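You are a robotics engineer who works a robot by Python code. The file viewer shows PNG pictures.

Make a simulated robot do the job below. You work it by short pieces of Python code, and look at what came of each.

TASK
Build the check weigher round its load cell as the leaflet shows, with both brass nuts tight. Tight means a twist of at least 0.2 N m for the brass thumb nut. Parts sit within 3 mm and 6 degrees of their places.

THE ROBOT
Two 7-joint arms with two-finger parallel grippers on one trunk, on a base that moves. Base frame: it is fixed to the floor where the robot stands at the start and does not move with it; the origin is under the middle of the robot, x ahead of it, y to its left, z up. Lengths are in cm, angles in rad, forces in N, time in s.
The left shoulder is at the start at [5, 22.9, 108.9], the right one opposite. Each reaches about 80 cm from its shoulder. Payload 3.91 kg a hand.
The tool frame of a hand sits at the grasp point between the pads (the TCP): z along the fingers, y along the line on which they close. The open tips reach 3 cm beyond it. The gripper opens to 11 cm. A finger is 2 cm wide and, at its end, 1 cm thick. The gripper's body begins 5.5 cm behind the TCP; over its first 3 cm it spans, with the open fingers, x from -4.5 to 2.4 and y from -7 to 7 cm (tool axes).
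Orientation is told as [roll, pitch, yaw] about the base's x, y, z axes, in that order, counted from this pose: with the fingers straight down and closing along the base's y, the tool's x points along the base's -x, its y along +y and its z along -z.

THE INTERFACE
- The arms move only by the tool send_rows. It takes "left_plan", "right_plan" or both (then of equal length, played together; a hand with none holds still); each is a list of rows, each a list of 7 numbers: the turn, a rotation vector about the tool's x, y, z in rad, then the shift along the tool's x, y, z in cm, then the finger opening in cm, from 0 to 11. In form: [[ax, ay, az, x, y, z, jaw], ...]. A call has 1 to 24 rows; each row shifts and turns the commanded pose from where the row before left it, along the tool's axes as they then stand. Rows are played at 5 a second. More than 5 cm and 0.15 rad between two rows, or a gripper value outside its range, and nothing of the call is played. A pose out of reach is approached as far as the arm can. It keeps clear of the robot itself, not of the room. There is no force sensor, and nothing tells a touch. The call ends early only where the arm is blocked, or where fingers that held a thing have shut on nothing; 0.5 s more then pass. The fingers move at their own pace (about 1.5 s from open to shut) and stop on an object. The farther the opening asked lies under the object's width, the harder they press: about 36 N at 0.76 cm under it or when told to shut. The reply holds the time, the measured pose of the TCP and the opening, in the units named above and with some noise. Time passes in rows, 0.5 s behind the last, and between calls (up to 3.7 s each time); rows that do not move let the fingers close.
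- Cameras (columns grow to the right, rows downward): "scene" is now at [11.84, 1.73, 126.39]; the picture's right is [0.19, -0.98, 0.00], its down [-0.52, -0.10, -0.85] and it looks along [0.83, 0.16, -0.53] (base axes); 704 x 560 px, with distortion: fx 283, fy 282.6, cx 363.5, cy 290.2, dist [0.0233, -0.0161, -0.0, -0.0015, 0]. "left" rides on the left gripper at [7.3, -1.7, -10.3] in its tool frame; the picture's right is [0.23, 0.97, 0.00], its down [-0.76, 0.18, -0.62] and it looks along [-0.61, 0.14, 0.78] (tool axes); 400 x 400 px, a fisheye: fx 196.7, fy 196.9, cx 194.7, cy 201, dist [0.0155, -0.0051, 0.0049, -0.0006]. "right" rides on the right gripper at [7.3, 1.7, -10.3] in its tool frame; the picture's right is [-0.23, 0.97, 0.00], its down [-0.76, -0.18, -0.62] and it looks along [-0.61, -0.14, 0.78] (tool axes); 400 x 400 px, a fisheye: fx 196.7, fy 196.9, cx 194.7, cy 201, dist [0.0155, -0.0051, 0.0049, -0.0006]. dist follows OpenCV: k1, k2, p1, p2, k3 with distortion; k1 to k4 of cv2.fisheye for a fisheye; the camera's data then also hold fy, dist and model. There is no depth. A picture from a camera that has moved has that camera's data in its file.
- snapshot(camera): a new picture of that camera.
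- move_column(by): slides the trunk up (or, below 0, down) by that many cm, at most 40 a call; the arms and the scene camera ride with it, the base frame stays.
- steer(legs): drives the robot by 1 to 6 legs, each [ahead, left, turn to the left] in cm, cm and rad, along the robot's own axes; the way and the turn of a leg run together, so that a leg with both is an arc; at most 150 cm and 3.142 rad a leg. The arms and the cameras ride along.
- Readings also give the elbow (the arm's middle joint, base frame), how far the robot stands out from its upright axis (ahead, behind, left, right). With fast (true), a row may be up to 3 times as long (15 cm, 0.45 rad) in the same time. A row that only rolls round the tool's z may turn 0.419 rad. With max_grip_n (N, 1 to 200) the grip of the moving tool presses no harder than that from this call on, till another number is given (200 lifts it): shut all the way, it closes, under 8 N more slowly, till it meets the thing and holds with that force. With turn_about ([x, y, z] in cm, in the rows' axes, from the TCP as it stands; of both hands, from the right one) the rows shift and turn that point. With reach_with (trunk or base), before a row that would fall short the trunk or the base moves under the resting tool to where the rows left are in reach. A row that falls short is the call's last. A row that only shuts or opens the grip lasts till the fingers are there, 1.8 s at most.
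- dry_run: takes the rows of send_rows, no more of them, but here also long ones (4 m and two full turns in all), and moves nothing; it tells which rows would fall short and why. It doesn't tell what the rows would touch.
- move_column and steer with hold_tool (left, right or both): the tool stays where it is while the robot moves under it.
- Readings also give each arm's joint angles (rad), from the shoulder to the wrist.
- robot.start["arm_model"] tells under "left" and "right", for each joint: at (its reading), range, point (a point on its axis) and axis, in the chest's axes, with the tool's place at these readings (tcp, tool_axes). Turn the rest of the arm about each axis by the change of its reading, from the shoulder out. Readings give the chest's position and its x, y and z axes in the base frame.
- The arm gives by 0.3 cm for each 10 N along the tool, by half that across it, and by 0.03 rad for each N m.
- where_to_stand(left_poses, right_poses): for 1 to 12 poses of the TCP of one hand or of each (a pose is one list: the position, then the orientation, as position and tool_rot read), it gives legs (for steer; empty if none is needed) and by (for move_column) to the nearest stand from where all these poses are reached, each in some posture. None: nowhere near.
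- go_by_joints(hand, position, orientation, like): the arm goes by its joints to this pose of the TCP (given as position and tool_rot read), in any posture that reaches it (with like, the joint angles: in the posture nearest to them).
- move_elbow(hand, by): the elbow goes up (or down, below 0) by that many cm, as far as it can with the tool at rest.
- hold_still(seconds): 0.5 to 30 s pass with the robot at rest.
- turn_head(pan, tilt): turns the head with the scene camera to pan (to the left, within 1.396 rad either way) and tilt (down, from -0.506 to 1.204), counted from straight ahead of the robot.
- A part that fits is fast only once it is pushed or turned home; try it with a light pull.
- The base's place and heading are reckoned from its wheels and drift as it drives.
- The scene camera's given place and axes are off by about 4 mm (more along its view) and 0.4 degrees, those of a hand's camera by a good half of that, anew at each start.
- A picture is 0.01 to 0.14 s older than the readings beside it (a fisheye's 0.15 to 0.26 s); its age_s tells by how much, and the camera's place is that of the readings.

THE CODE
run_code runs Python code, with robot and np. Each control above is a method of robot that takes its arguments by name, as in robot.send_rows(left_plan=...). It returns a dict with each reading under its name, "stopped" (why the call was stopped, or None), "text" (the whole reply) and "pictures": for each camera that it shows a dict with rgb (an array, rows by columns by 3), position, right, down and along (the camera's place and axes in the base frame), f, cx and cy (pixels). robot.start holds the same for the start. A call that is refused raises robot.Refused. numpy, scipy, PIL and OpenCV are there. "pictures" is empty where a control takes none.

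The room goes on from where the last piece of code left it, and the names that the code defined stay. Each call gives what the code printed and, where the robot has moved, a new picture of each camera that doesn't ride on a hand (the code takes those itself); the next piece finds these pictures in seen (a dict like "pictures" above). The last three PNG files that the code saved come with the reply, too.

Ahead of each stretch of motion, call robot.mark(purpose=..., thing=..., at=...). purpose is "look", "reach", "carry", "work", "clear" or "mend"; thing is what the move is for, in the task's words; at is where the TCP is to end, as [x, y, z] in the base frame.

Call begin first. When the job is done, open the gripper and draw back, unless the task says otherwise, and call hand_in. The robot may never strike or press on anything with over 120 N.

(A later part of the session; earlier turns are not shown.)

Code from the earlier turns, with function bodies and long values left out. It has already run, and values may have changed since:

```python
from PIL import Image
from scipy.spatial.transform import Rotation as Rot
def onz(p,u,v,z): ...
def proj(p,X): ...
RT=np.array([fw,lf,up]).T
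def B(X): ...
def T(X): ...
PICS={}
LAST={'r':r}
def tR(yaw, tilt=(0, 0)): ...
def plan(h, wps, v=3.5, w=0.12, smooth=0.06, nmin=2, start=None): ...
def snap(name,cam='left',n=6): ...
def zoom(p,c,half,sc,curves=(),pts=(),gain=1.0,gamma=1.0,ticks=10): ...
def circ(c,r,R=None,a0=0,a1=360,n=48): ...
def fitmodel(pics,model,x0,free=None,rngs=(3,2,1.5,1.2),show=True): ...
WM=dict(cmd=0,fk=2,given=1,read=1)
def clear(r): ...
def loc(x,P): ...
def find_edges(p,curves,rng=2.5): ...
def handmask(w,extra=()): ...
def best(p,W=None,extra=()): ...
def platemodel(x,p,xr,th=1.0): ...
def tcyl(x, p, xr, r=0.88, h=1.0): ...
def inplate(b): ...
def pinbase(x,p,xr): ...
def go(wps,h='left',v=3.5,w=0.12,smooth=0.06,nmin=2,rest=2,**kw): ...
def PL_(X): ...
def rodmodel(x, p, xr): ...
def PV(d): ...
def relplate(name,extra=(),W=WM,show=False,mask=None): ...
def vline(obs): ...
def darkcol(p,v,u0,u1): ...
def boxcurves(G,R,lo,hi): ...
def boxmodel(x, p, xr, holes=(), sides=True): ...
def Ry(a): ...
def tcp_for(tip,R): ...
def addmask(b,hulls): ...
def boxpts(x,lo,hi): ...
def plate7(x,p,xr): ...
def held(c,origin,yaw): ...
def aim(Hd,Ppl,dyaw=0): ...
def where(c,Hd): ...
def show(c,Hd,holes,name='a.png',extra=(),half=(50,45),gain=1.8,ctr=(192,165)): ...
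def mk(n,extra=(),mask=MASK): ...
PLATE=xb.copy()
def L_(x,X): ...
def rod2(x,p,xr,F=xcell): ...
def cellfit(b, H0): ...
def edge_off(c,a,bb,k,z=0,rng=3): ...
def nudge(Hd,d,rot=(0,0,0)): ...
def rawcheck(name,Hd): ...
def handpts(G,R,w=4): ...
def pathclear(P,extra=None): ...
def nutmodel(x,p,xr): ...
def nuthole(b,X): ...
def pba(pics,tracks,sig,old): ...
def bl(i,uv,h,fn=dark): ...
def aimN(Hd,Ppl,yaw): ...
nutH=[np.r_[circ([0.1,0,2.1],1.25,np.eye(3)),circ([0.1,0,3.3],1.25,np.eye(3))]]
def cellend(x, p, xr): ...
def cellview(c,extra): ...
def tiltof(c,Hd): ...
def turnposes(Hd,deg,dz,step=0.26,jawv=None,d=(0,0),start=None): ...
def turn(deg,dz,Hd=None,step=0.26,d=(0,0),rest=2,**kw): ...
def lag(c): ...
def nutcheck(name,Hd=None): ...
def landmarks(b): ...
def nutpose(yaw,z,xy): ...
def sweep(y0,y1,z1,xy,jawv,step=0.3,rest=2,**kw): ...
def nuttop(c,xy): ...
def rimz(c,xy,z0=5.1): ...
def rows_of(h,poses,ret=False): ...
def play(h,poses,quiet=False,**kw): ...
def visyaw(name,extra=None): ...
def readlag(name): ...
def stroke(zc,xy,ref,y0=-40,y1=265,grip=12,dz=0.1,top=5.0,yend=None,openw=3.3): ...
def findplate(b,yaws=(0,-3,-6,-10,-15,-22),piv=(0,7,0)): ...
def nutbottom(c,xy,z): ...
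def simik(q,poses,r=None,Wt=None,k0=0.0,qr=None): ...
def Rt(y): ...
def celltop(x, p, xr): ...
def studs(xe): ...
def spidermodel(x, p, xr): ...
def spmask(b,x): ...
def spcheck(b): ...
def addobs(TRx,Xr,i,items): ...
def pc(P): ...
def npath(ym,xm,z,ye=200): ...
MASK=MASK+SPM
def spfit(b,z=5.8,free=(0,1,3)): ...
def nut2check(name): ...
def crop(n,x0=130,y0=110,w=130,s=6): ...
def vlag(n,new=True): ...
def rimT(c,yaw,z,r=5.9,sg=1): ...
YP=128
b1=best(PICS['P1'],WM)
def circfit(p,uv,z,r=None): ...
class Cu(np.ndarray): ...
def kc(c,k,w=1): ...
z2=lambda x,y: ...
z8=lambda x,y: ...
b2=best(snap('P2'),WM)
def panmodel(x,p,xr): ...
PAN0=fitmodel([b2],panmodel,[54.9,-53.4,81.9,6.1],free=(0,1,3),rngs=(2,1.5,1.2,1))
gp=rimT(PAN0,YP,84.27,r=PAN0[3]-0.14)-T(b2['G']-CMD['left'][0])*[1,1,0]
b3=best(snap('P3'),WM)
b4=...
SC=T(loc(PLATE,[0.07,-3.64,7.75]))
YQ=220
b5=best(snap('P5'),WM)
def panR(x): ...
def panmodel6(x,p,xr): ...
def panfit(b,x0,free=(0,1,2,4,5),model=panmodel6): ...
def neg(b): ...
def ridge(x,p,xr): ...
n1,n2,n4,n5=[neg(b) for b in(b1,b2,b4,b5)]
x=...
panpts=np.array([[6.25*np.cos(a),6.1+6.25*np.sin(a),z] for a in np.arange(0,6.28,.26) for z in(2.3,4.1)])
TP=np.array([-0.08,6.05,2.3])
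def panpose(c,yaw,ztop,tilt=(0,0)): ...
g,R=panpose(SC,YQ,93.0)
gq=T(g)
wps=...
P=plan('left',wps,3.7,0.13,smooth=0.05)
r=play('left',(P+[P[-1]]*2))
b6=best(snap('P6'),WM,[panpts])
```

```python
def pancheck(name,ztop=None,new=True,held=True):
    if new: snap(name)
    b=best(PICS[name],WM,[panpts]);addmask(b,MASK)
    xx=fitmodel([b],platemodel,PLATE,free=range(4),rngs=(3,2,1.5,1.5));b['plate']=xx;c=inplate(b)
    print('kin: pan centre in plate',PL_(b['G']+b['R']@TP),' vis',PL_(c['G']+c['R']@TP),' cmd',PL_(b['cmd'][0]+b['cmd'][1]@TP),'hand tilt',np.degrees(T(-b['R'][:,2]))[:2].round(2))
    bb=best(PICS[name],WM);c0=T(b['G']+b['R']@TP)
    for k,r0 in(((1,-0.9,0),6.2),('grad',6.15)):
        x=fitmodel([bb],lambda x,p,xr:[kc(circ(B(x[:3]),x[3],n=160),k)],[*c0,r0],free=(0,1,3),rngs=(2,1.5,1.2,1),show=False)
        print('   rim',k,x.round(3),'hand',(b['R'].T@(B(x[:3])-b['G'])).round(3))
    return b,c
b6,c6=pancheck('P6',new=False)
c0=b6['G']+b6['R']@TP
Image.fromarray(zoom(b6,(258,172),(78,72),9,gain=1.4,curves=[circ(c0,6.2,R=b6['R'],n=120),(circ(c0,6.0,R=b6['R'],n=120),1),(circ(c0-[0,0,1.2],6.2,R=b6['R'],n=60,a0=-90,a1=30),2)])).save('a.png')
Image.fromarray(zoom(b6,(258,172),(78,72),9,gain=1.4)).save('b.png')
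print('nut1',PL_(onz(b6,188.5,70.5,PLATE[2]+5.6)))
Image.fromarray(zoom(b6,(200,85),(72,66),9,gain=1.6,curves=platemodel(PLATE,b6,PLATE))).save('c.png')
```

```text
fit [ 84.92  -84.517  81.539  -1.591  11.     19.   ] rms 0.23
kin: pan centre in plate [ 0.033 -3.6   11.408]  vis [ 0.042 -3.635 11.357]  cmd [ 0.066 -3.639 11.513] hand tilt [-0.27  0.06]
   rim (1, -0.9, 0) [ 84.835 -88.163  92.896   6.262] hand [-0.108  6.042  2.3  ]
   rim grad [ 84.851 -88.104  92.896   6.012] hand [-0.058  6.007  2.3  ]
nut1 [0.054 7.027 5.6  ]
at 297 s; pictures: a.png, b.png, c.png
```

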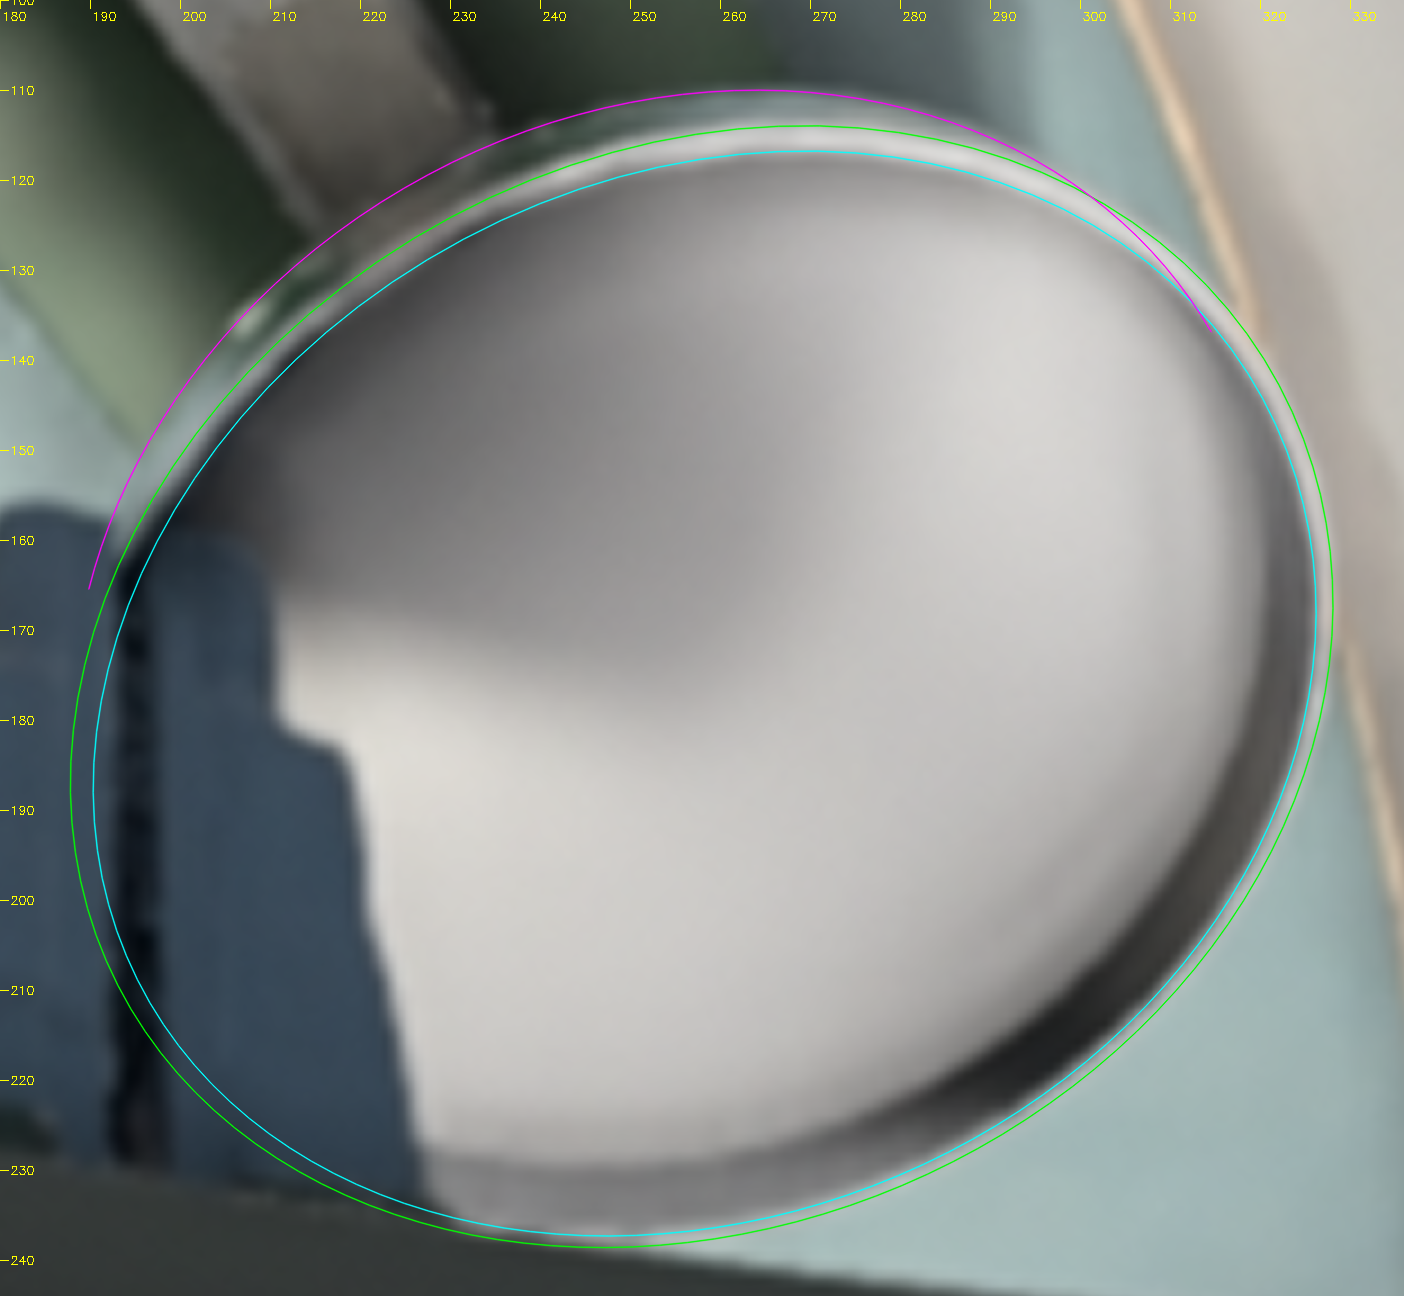

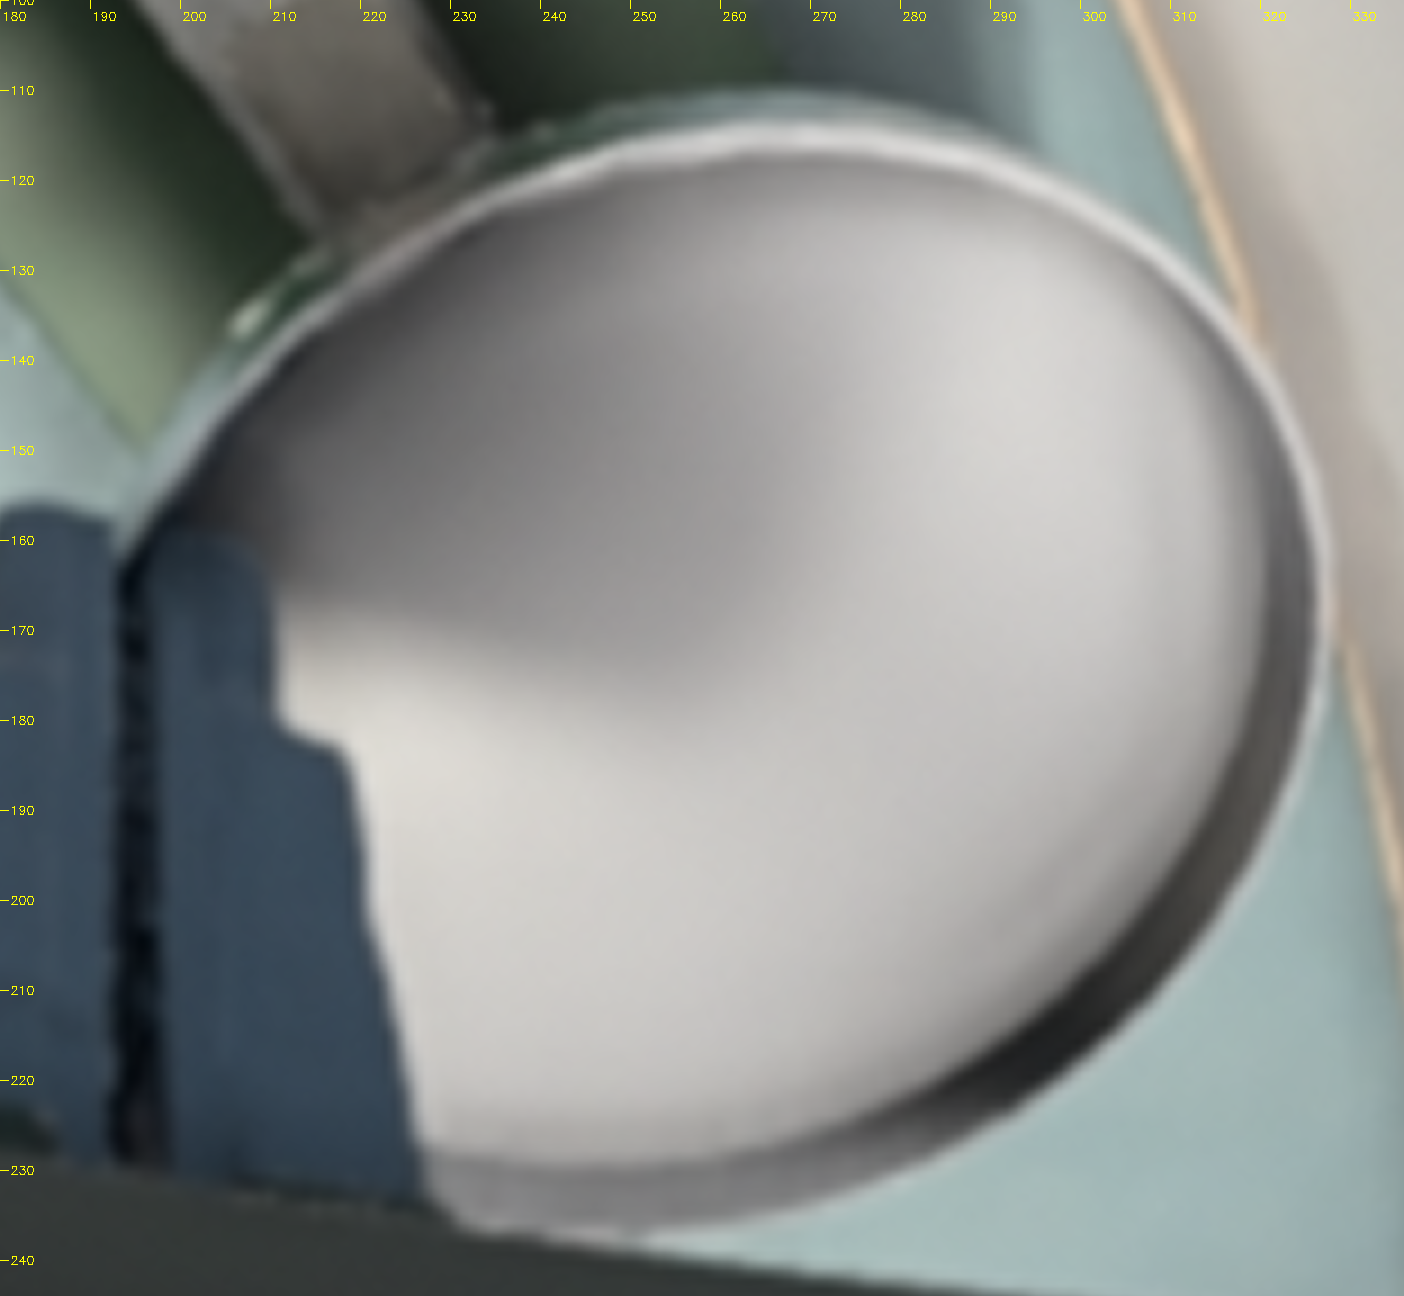

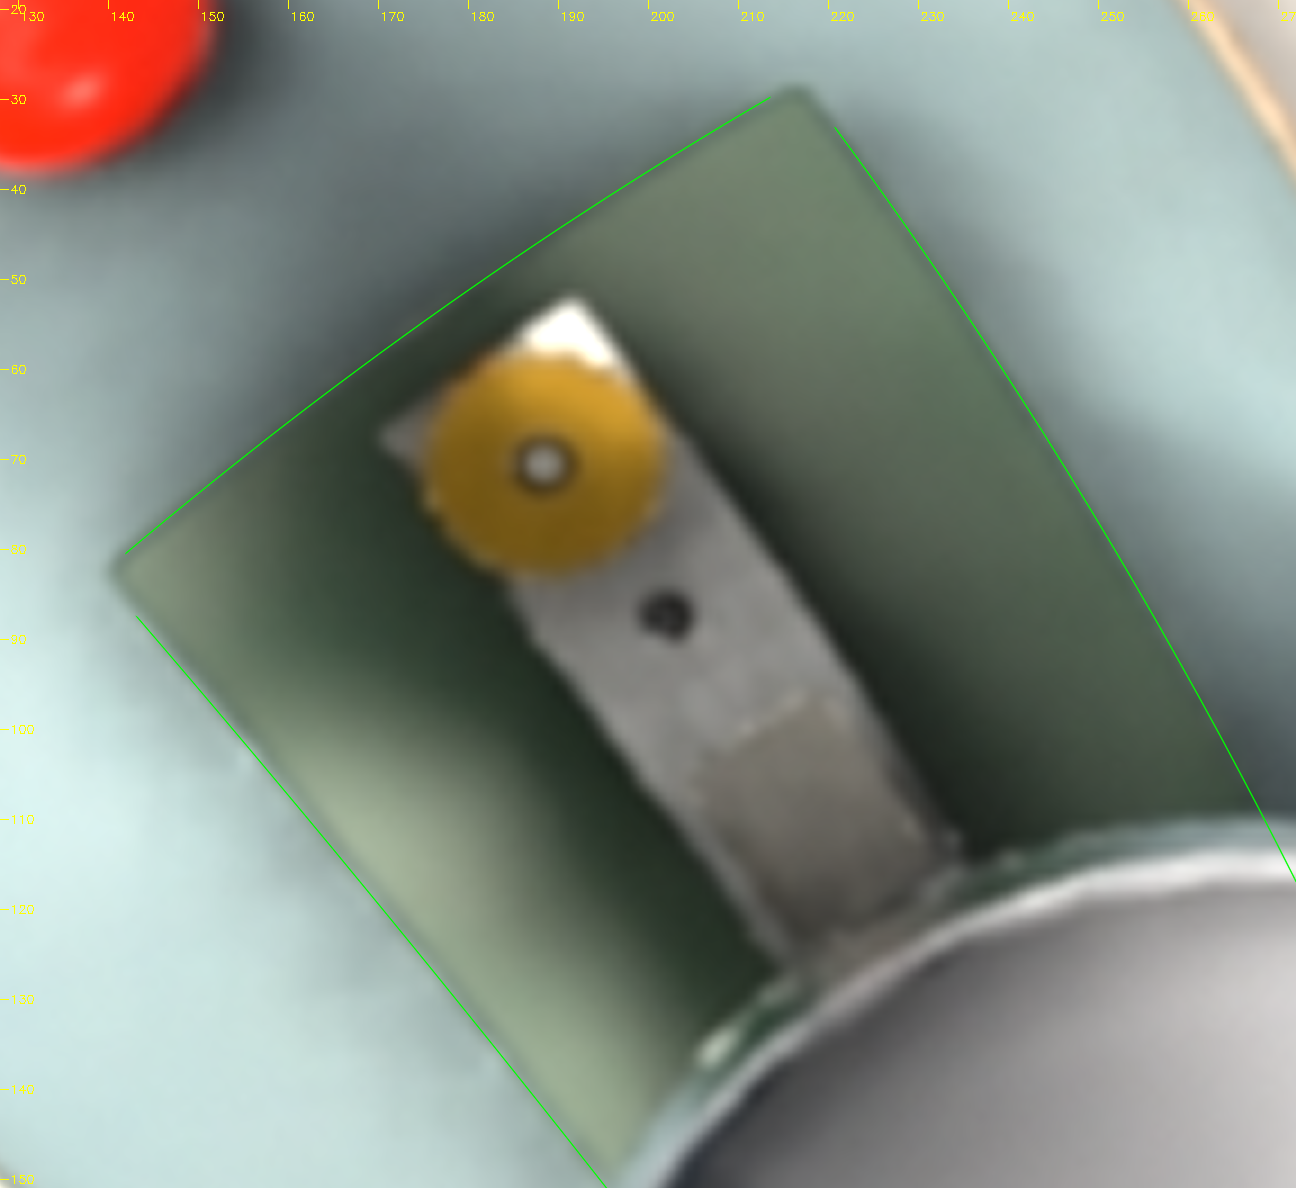

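```python
TL=(0.0,0.15)
g1,R1=panpose(SC+[0.01,-0.01,0],YQ,PLATE[2]+9.85,TL);g2,_=panpose(SC+[0.01,-0.01,0],YQ,PLATE[2]+9.22,TL)
robot.mark(purpose='carry',thing='pan',at=[float(v) for v in g2])
P=plan('left',[(g1,R1,0)],0.8,0.1);P+= [(g1+(g2-g1)*f,R1,0.0) for f in(.3,.6,.85,1,1,1)]
r=play('left',P)
b7,c7=pancheck('P7')
def rimshift(a,b):
    out=[]
    for (u,v) in[(322,168),(300,212),(262,230),(272,116),(305,127)]:
        A=a['f32'][v-6:v+7,u-6:u+7].mean(-1);Bq=b['f32'][v-6:v+7,u-6:u+7].mean(-1)
        out.append(np.abs((A-A.mean())/A.std()-(Bq-Bq.mean())/Bq.std()).mean())
    return np.round(out,2)
def inner(b):
    bb=best(b,WM) if 'G' not in b else dict(b);bb['mask']=handmask(b['r']['left_width'])
    cu=circ(b['G']+b['R']@TP,6.0,R=b['R'],n=37);uv=proj(bb,cu);e,n,w=find_edges(bb,[cu],2.0);d=((e-uv)*n).sum(1);d[w<0.5]=np.nan;return d[np.r_[30:36,0:20]].round(1)
print(inner(b6));print(inner(b7))
Image.fromarray(np.hstack([zoom(b,(250,165),(90,80),5,gain=1.4,curves=[circ(b['G']+b['R']@TP,6.0,R=b['R'],n=120)]) for b in(b6,b7)])).save('a.png')
```

```text
t 299.3 stop None | T pos [ 81.15 -83.42  92.83] err [ 0.06  0.09 -0.18] rot err [ 0.001 -0.008 -0.002] yaw -140.1 w 0.15
   q [1.25, 1.061, -1.504, 1.607, -1.742, 1.361, 2.051] elbow [ 72.8 -55.2 118.2] chest [ 23.13 -74.45 123.49]
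fit [ 84.958 -84.489  81.399  -1.537  11.     19.   ] rms 0.18
kin: pan centre in plate [ 0.124 -3.546  9.047]  vis [ 0.093 -3.61   9.136]  cmd [ 0.078 -3.649  9.217] hand tilt [-0.28  0.05]
   rim (1, -0.9, 0) [ 84.92  -88.11   90.535   6.261] hand [-0.112  6.036  2.3  ]
   rim grad [ 84.943 -88.047  90.535   6.016] hand [-0.055  6.002  2.3  ]
[-1.2 -0.6 -1.  -0.3  0.   0.  -0.  -0.2 -0.2 -0.2 -0.1 -0.   0.1  0.1  0.2  0.2  0.3  0.5  0.5  0.4  0.4  0.4  nan  nan  nan  nan]
[-1.2 -0.8 -1.2 -0.2  0.1  0.  -0.1 -0.2 -0.1 -0.2 -0.1 -0.1  0.1  0.1  0.2  0.2  0.3  0.5  0.5  0.5  0.4  0.5  nan  nan  nan  nan]
at 299 s; pictures: scene, a.png
```

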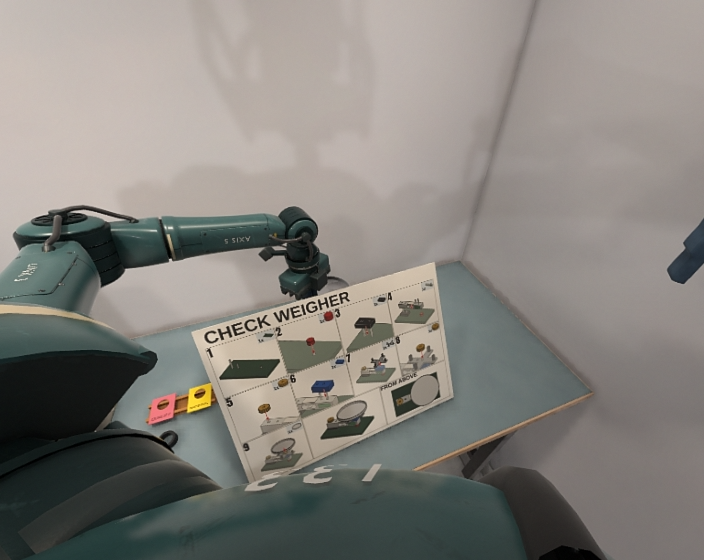

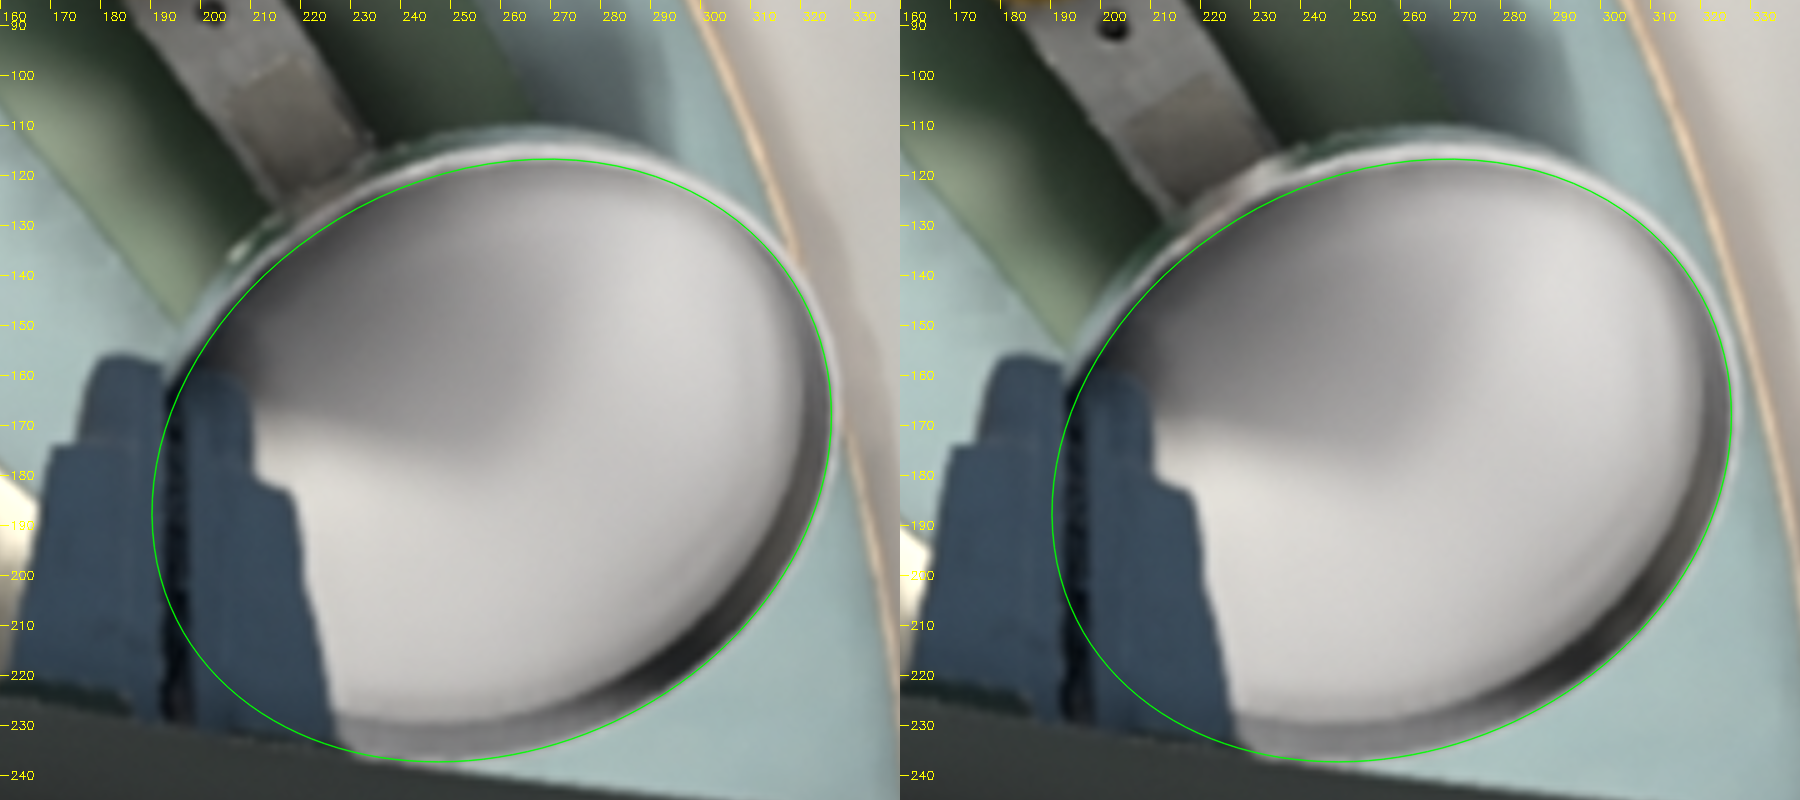

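```python
g3,_=panpose(SC+[-0.01,-0.03,0],YQ,PLATE[2]+8.9,TL)
robot.mark(purpose='carry',thing='pan',at=[float(v) for v in g3])
r=play('left',[(g2+(g3-g2)*f,R1,0.0) for f in(.35,.7,1,1,1)])
b8,c8=pancheck('P8');print(inner(b7));print(inner(b8))
Image.fromarray(np.hstack([zoom(b,(250,165),(90,80),5,gain=1.4,curves=[circ(b['G']+b['R']@TP,6.0,R=b['R'],n=120)]) for b in(b7,b8)])).save('a.png')
```

```text
t 300.4 stop None | T pos [ 81.05 -83.49  92.61] err [-0.02  0.05 -0.08] rot err [ 0.001 -0.008 -0.002] yaw -140.1 w 0.15
   q [1.246, 1.056, -1.506, 1.604, -1.744, 1.356, 2.053] elbow [ 72.9 -55.4 118.2] chest [ 23.13 -74.45 123.49]
fit [ 84.909 -84.469  81.428  -1.566  11.     19.   ] rms 0.19
kin: pan centre in plate [ 0.051 -3.639  8.83 ]  vis [ 0.071 -3.722  8.89 ]  cmd [ 0.062 -3.676  8.897] hand tilt [-0.27  0.06]
   rim (1, -0.9, 0) [ 84.851 -88.197  90.318   6.258] hand [-0.105  6.037  2.3  ]
   rim grad [ 84.869 -88.135  90.318   6.016] hand [-0.051  6.     2.3  ]
[-1.2 -0.8 -1.2 -0.2  0.1  0.  -0.1 -0.2 -0.1 -0.2 -0.1 -0.1  0.1  0.1  0.2  0.2  0.3  0.5  0.5  0.5  0.4  0.5  nan  nan  nan  nan]
[-1.2 -0.9 -1.1 -0.2  0.1  0.  -0.1 -0.2 -0.1 -0.2 -0.1 -0.   0.1  0.1  0.2  0.3  0.3  0.5  0.5  0.5  0.4  0.5  nan  nan  nan  nan]
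at 300 s; pictures: scene, a.png
```

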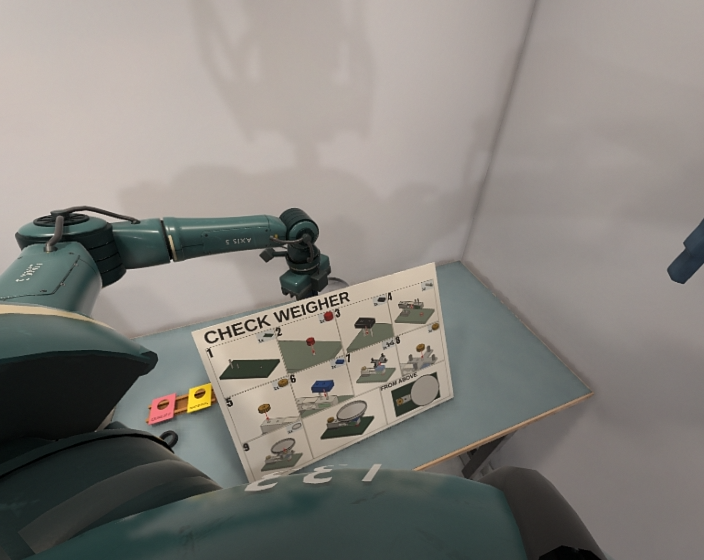

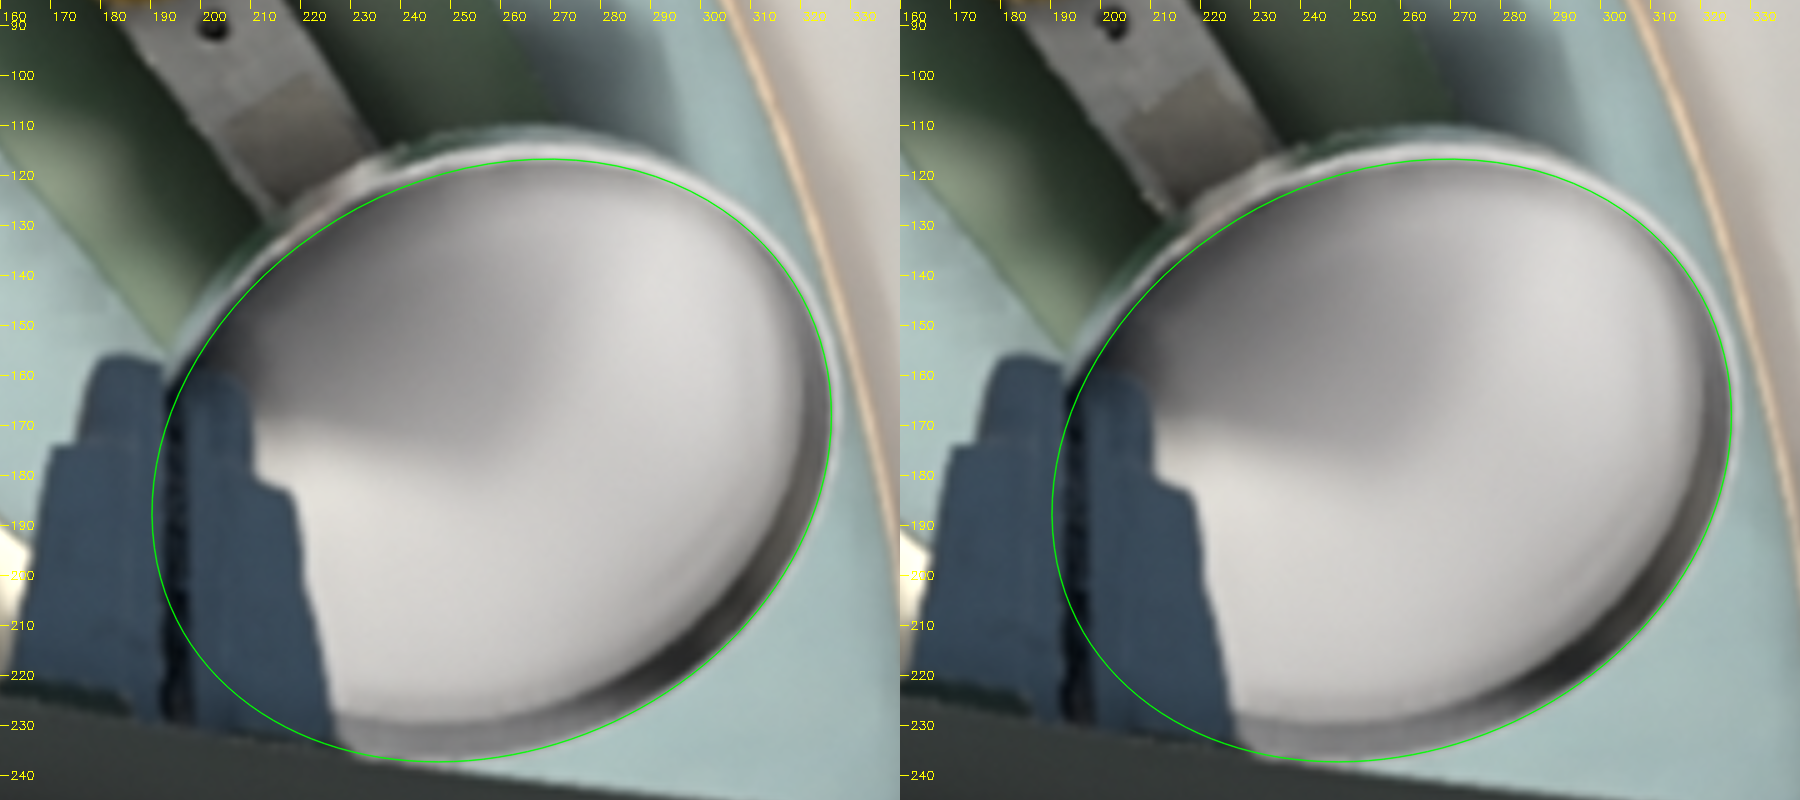

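```python
g4,_=panpose(SC+[0.0,0.0,0],YQ,PLATE[2]+8.7,TL)
robot.mark(purpose='work',thing='pan',at=[float(v) for v in g4])
r=play('left',[(g3+(g4-g3)*f,R1,0.0) for f in(.5,1,1,1)])
b9,c9=pancheck('P9');print(inner(b8));print(inner(b9))
Image.fromarray(np.hstack([zoom(b,(250,165),(90,80),5,gain=1.4,curves=[circ(b['G']+b['R']@TP,6.0,R=b['R'],n=120)]) for b in(b8,b9)])).save('a.png')
```

```text
t 301.3 stop None | T pos [ 81.17 -83.52  92.45] err [ 0.09 -0.01 -0.04] rot err [ 0.001 -0.008 -0.002] yaw -140.1 w 0.15
   q [1.241, 1.058, -1.508, 1.602, -1.747, 1.351, 2.051] elbow [ 72.7 -55.4 118.1] chest [ 23.13 -74.45 123.49]
fit [ 84.963 -84.461  81.429  -1.504  11.     19.   ] rms 0.22
kin: pan centre in plate [ 0.141 -3.53   8.562]  vis [ 0.103 -3.622  8.622]  cmd [ 0.07  -3.641  8.697] hand tilt [-0.27 -0.02]
   rim (1, -0.9, 0) [ 84.947 -88.087  90.05    6.253] hand [-0.101  6.037  2.3  ]
   rim grad [ 84.965 -88.026  90.05    6.01 ] hand [-0.047  6.001  2.3  ]
[-1.2 -0.9 -1.1 -0.2  0.1  0.  -0.1 -0.2 -0.1 -0.2 -0.1 -0.   0.1  0.1  0.2  0.3  0.3  0.5  0.5  0.5  0.4  0.5  nan  nan  nan  nan]
[-1.2 -1.  -1.2 -0.2  0.   0.  -0.1 -0.2 -0.1 -0.2 -0.1 -0.1  0.1  0.1  0.2  0.3  0.3  0.5  0.5  0.5  0.4  0.5  nan  nan  nan  nan]
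at 301 s; pictures: scene, a.png
```

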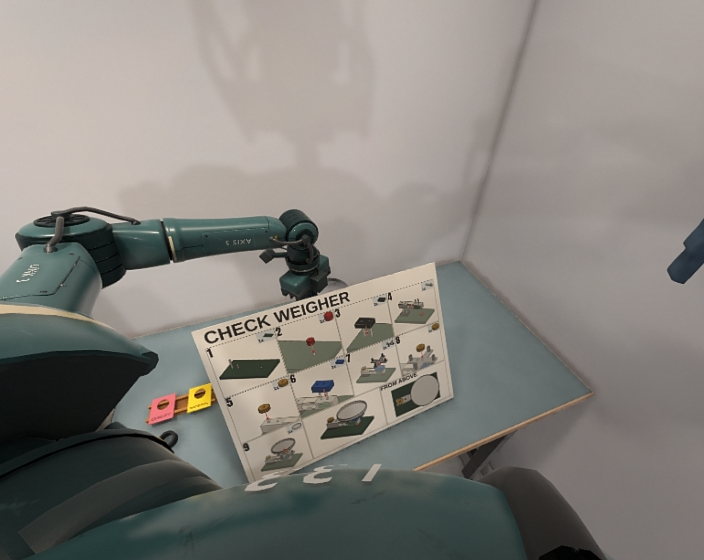

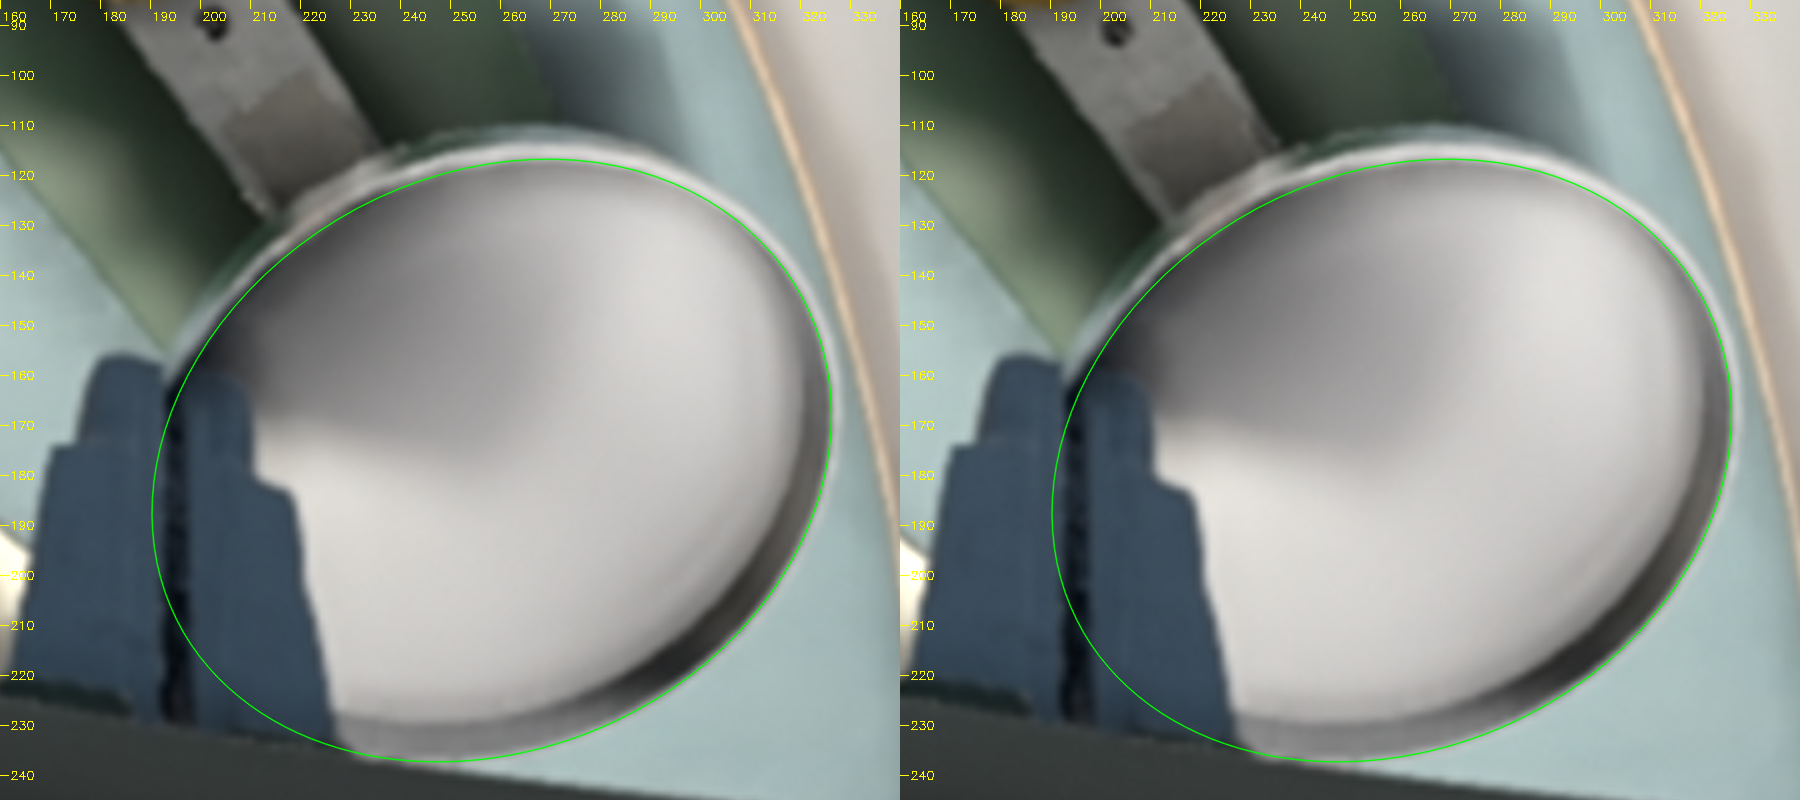

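```python
bs=[best(PICS[n],WM,nutH) for n in('n2s4a','n2s4c','n2s5b','n2s5f')]
ims=[]
for b in bs:
    cu=[]
    for a in(0,90,180,270):
        c=[0.05+4*np.cos(np.radians(a+.7)),-3.62+4*np.sin(np.radians(a+.7))]
        cu+=[circ(loc(PLATE,[*c,7.75]),.5),(circ(loc(PLATE,[*c,7.25]),.5),2),(circ(loc(PLATE,[*c,5.76]),.5),1)]
    ims.append(zoom(b,(192,160),(62,55),7,gain=1.5,gamma=0.7,curves=cu))
Image.fromarray(np.vstack([np.hstack(ims[:2]),np.hstack(ims[2:])])).save('a.png')
Image.fromarray(zoom(b9,(285,200),(48,42),14,gain=1.4,curves=[(circ(b9['G']+b9['R']@(TP+[0,0,d]),6.0,R=b9['R'],n=200),i) for i,d in enumerate((0,0.8,1.0))])).save('b.png')
```

```text
at 301 s; pictures: a.png, b.png
```

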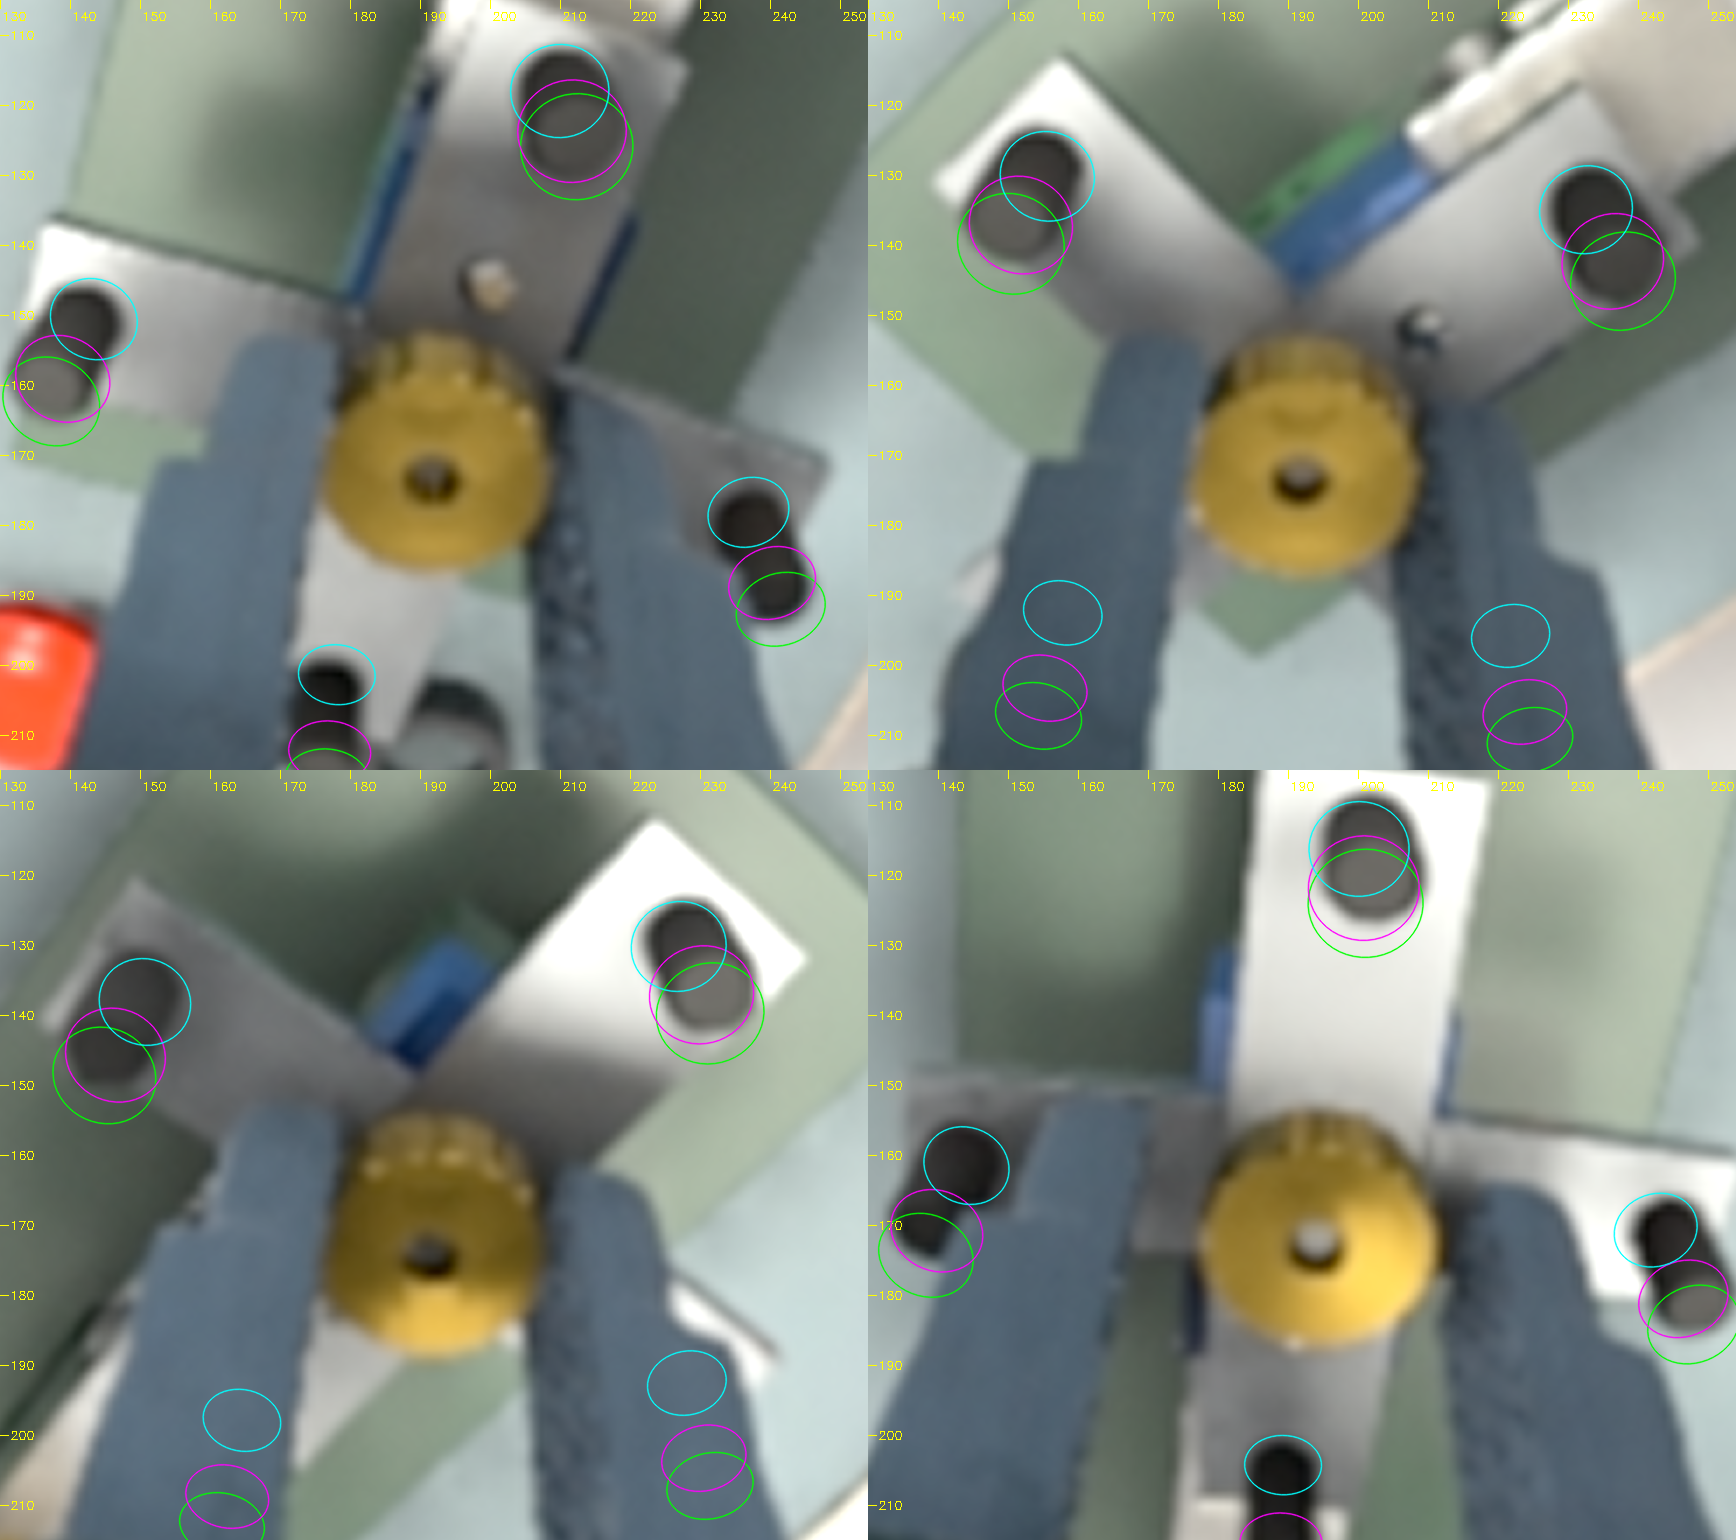

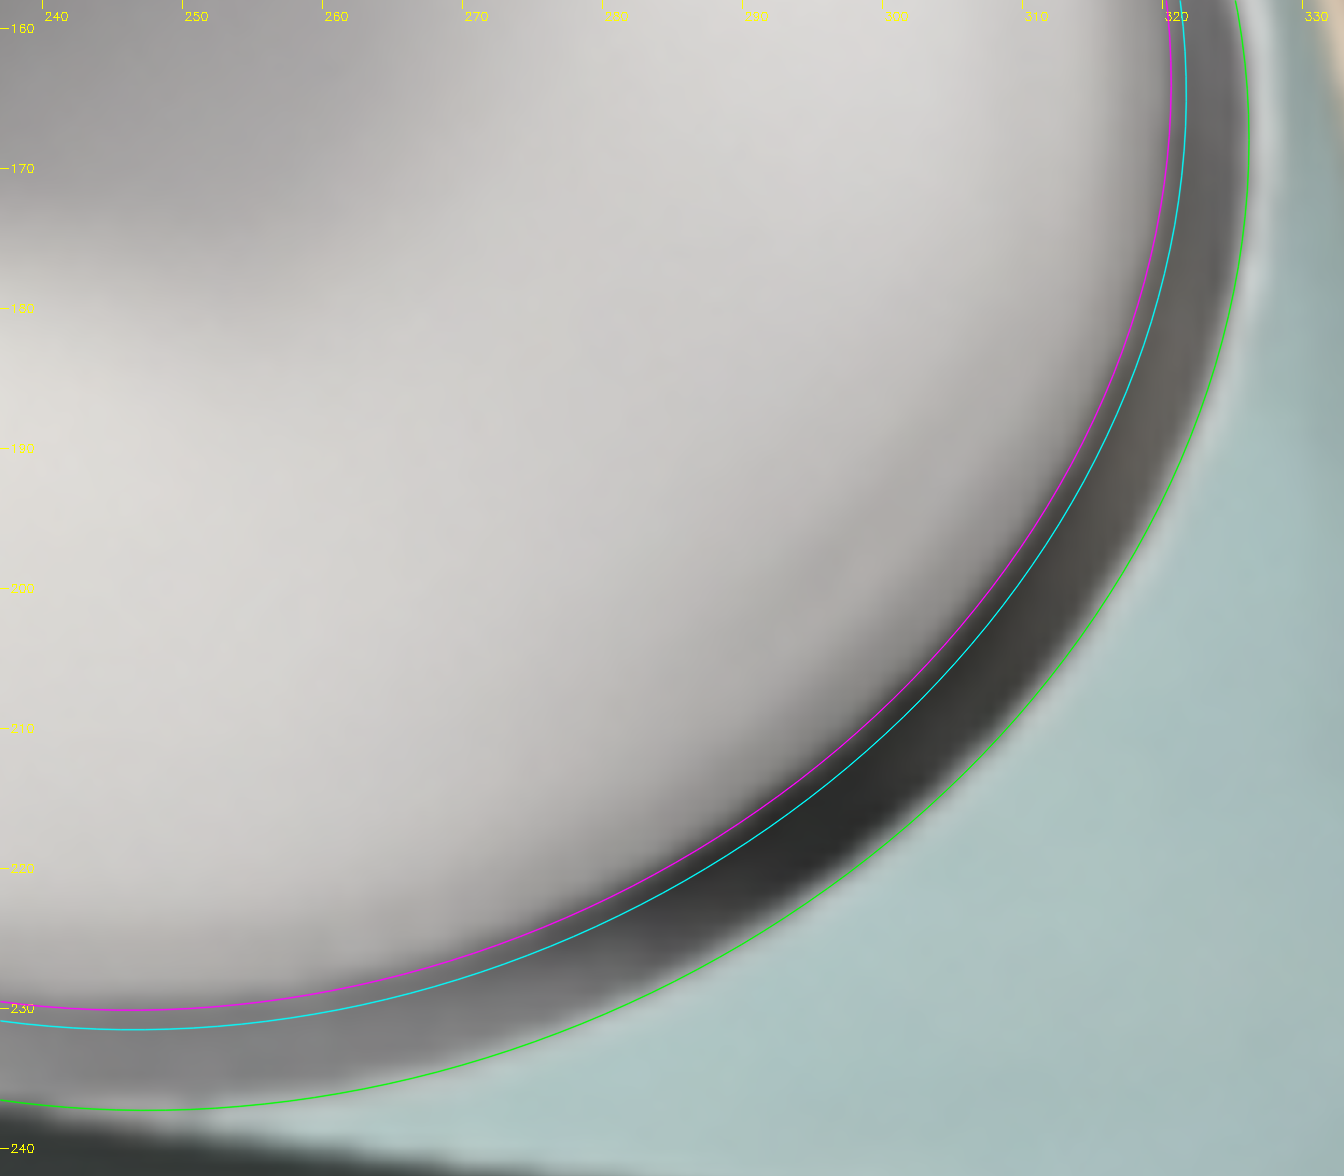

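```python
g5,_=panpose(SC+[-0.03,-0.01,0],YQ,PLATE[2]+8.36,TL)
robot.mark(purpose='carry',thing='pan',at=[float(v) for v in g5])
r=play('left',[(g4+(g5-g4)*f,R1,0.0) for f in(.35,.7,1,1,1)])
b10,c10=pancheck('P10');print(inner(b9));print(inner(b10))
Image.fromarray(np.hstack([zoom(b,(250,165),(90,80),5,gain=1.4,curves=[circ(b['G']+b['R']@TP,6.0,R=b['R'],n=120)]) for b in(b9,b10)])).save('a.png')
```

```text
t 302.4 stop None | T pos [ 81.05 -83.45  92.25] err [0.   0.07 0.1 ] rot err [-0.003 -0.004 -0.001] yaw -140.1 w 0.15
   q [1.237, 1.054, -1.506, 1.595, -1.744, 1.347, 2.047] elbow [ 72.9 -55.4 118.3] chest [ 23.13 -74.34 123.54]
fit [ 84.884 -84.435  81.439  -1.442  11.     19.   ] rms 0.16
kin: pan centre in plate [ 0.093 -3.532  8.461]  vis [ 0.131 -3.649  8.511]  cmd [ 0.04  -3.654  8.358] hand tilt [-0.1   0.14]
   rim (1, -0.9, 0) [ 84.835 -88.195  89.95    6.358] hand [-0.218  6.078  2.3  ]
   rim grad [ 84.851 -88.142  89.95    6.115] hand [-0.172  6.048  2.3  ]
[-1.2 -1.  -1.2 -0.2  0.   0.  -0.1 -0.2 -0.1 -0.2 -0.1 -0.1  0.1  0.1  0.2  0.3  0.3  0.5  0.5  0.5  0.4  0.5  nan  nan  nan  nan]
[-1.2 -1.2 -1.  -0.2  0.3  0.1  nan -0.2 -0.2 -0.4 -0.5 -0.7 -0.6 -0.7 -0.7 -0.7 -0.7 -0.7 -0.7 -0.6 -0.7 -0.5  nan  nan  nan  nan]
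at 302 s; pictures: scene, a.png
```

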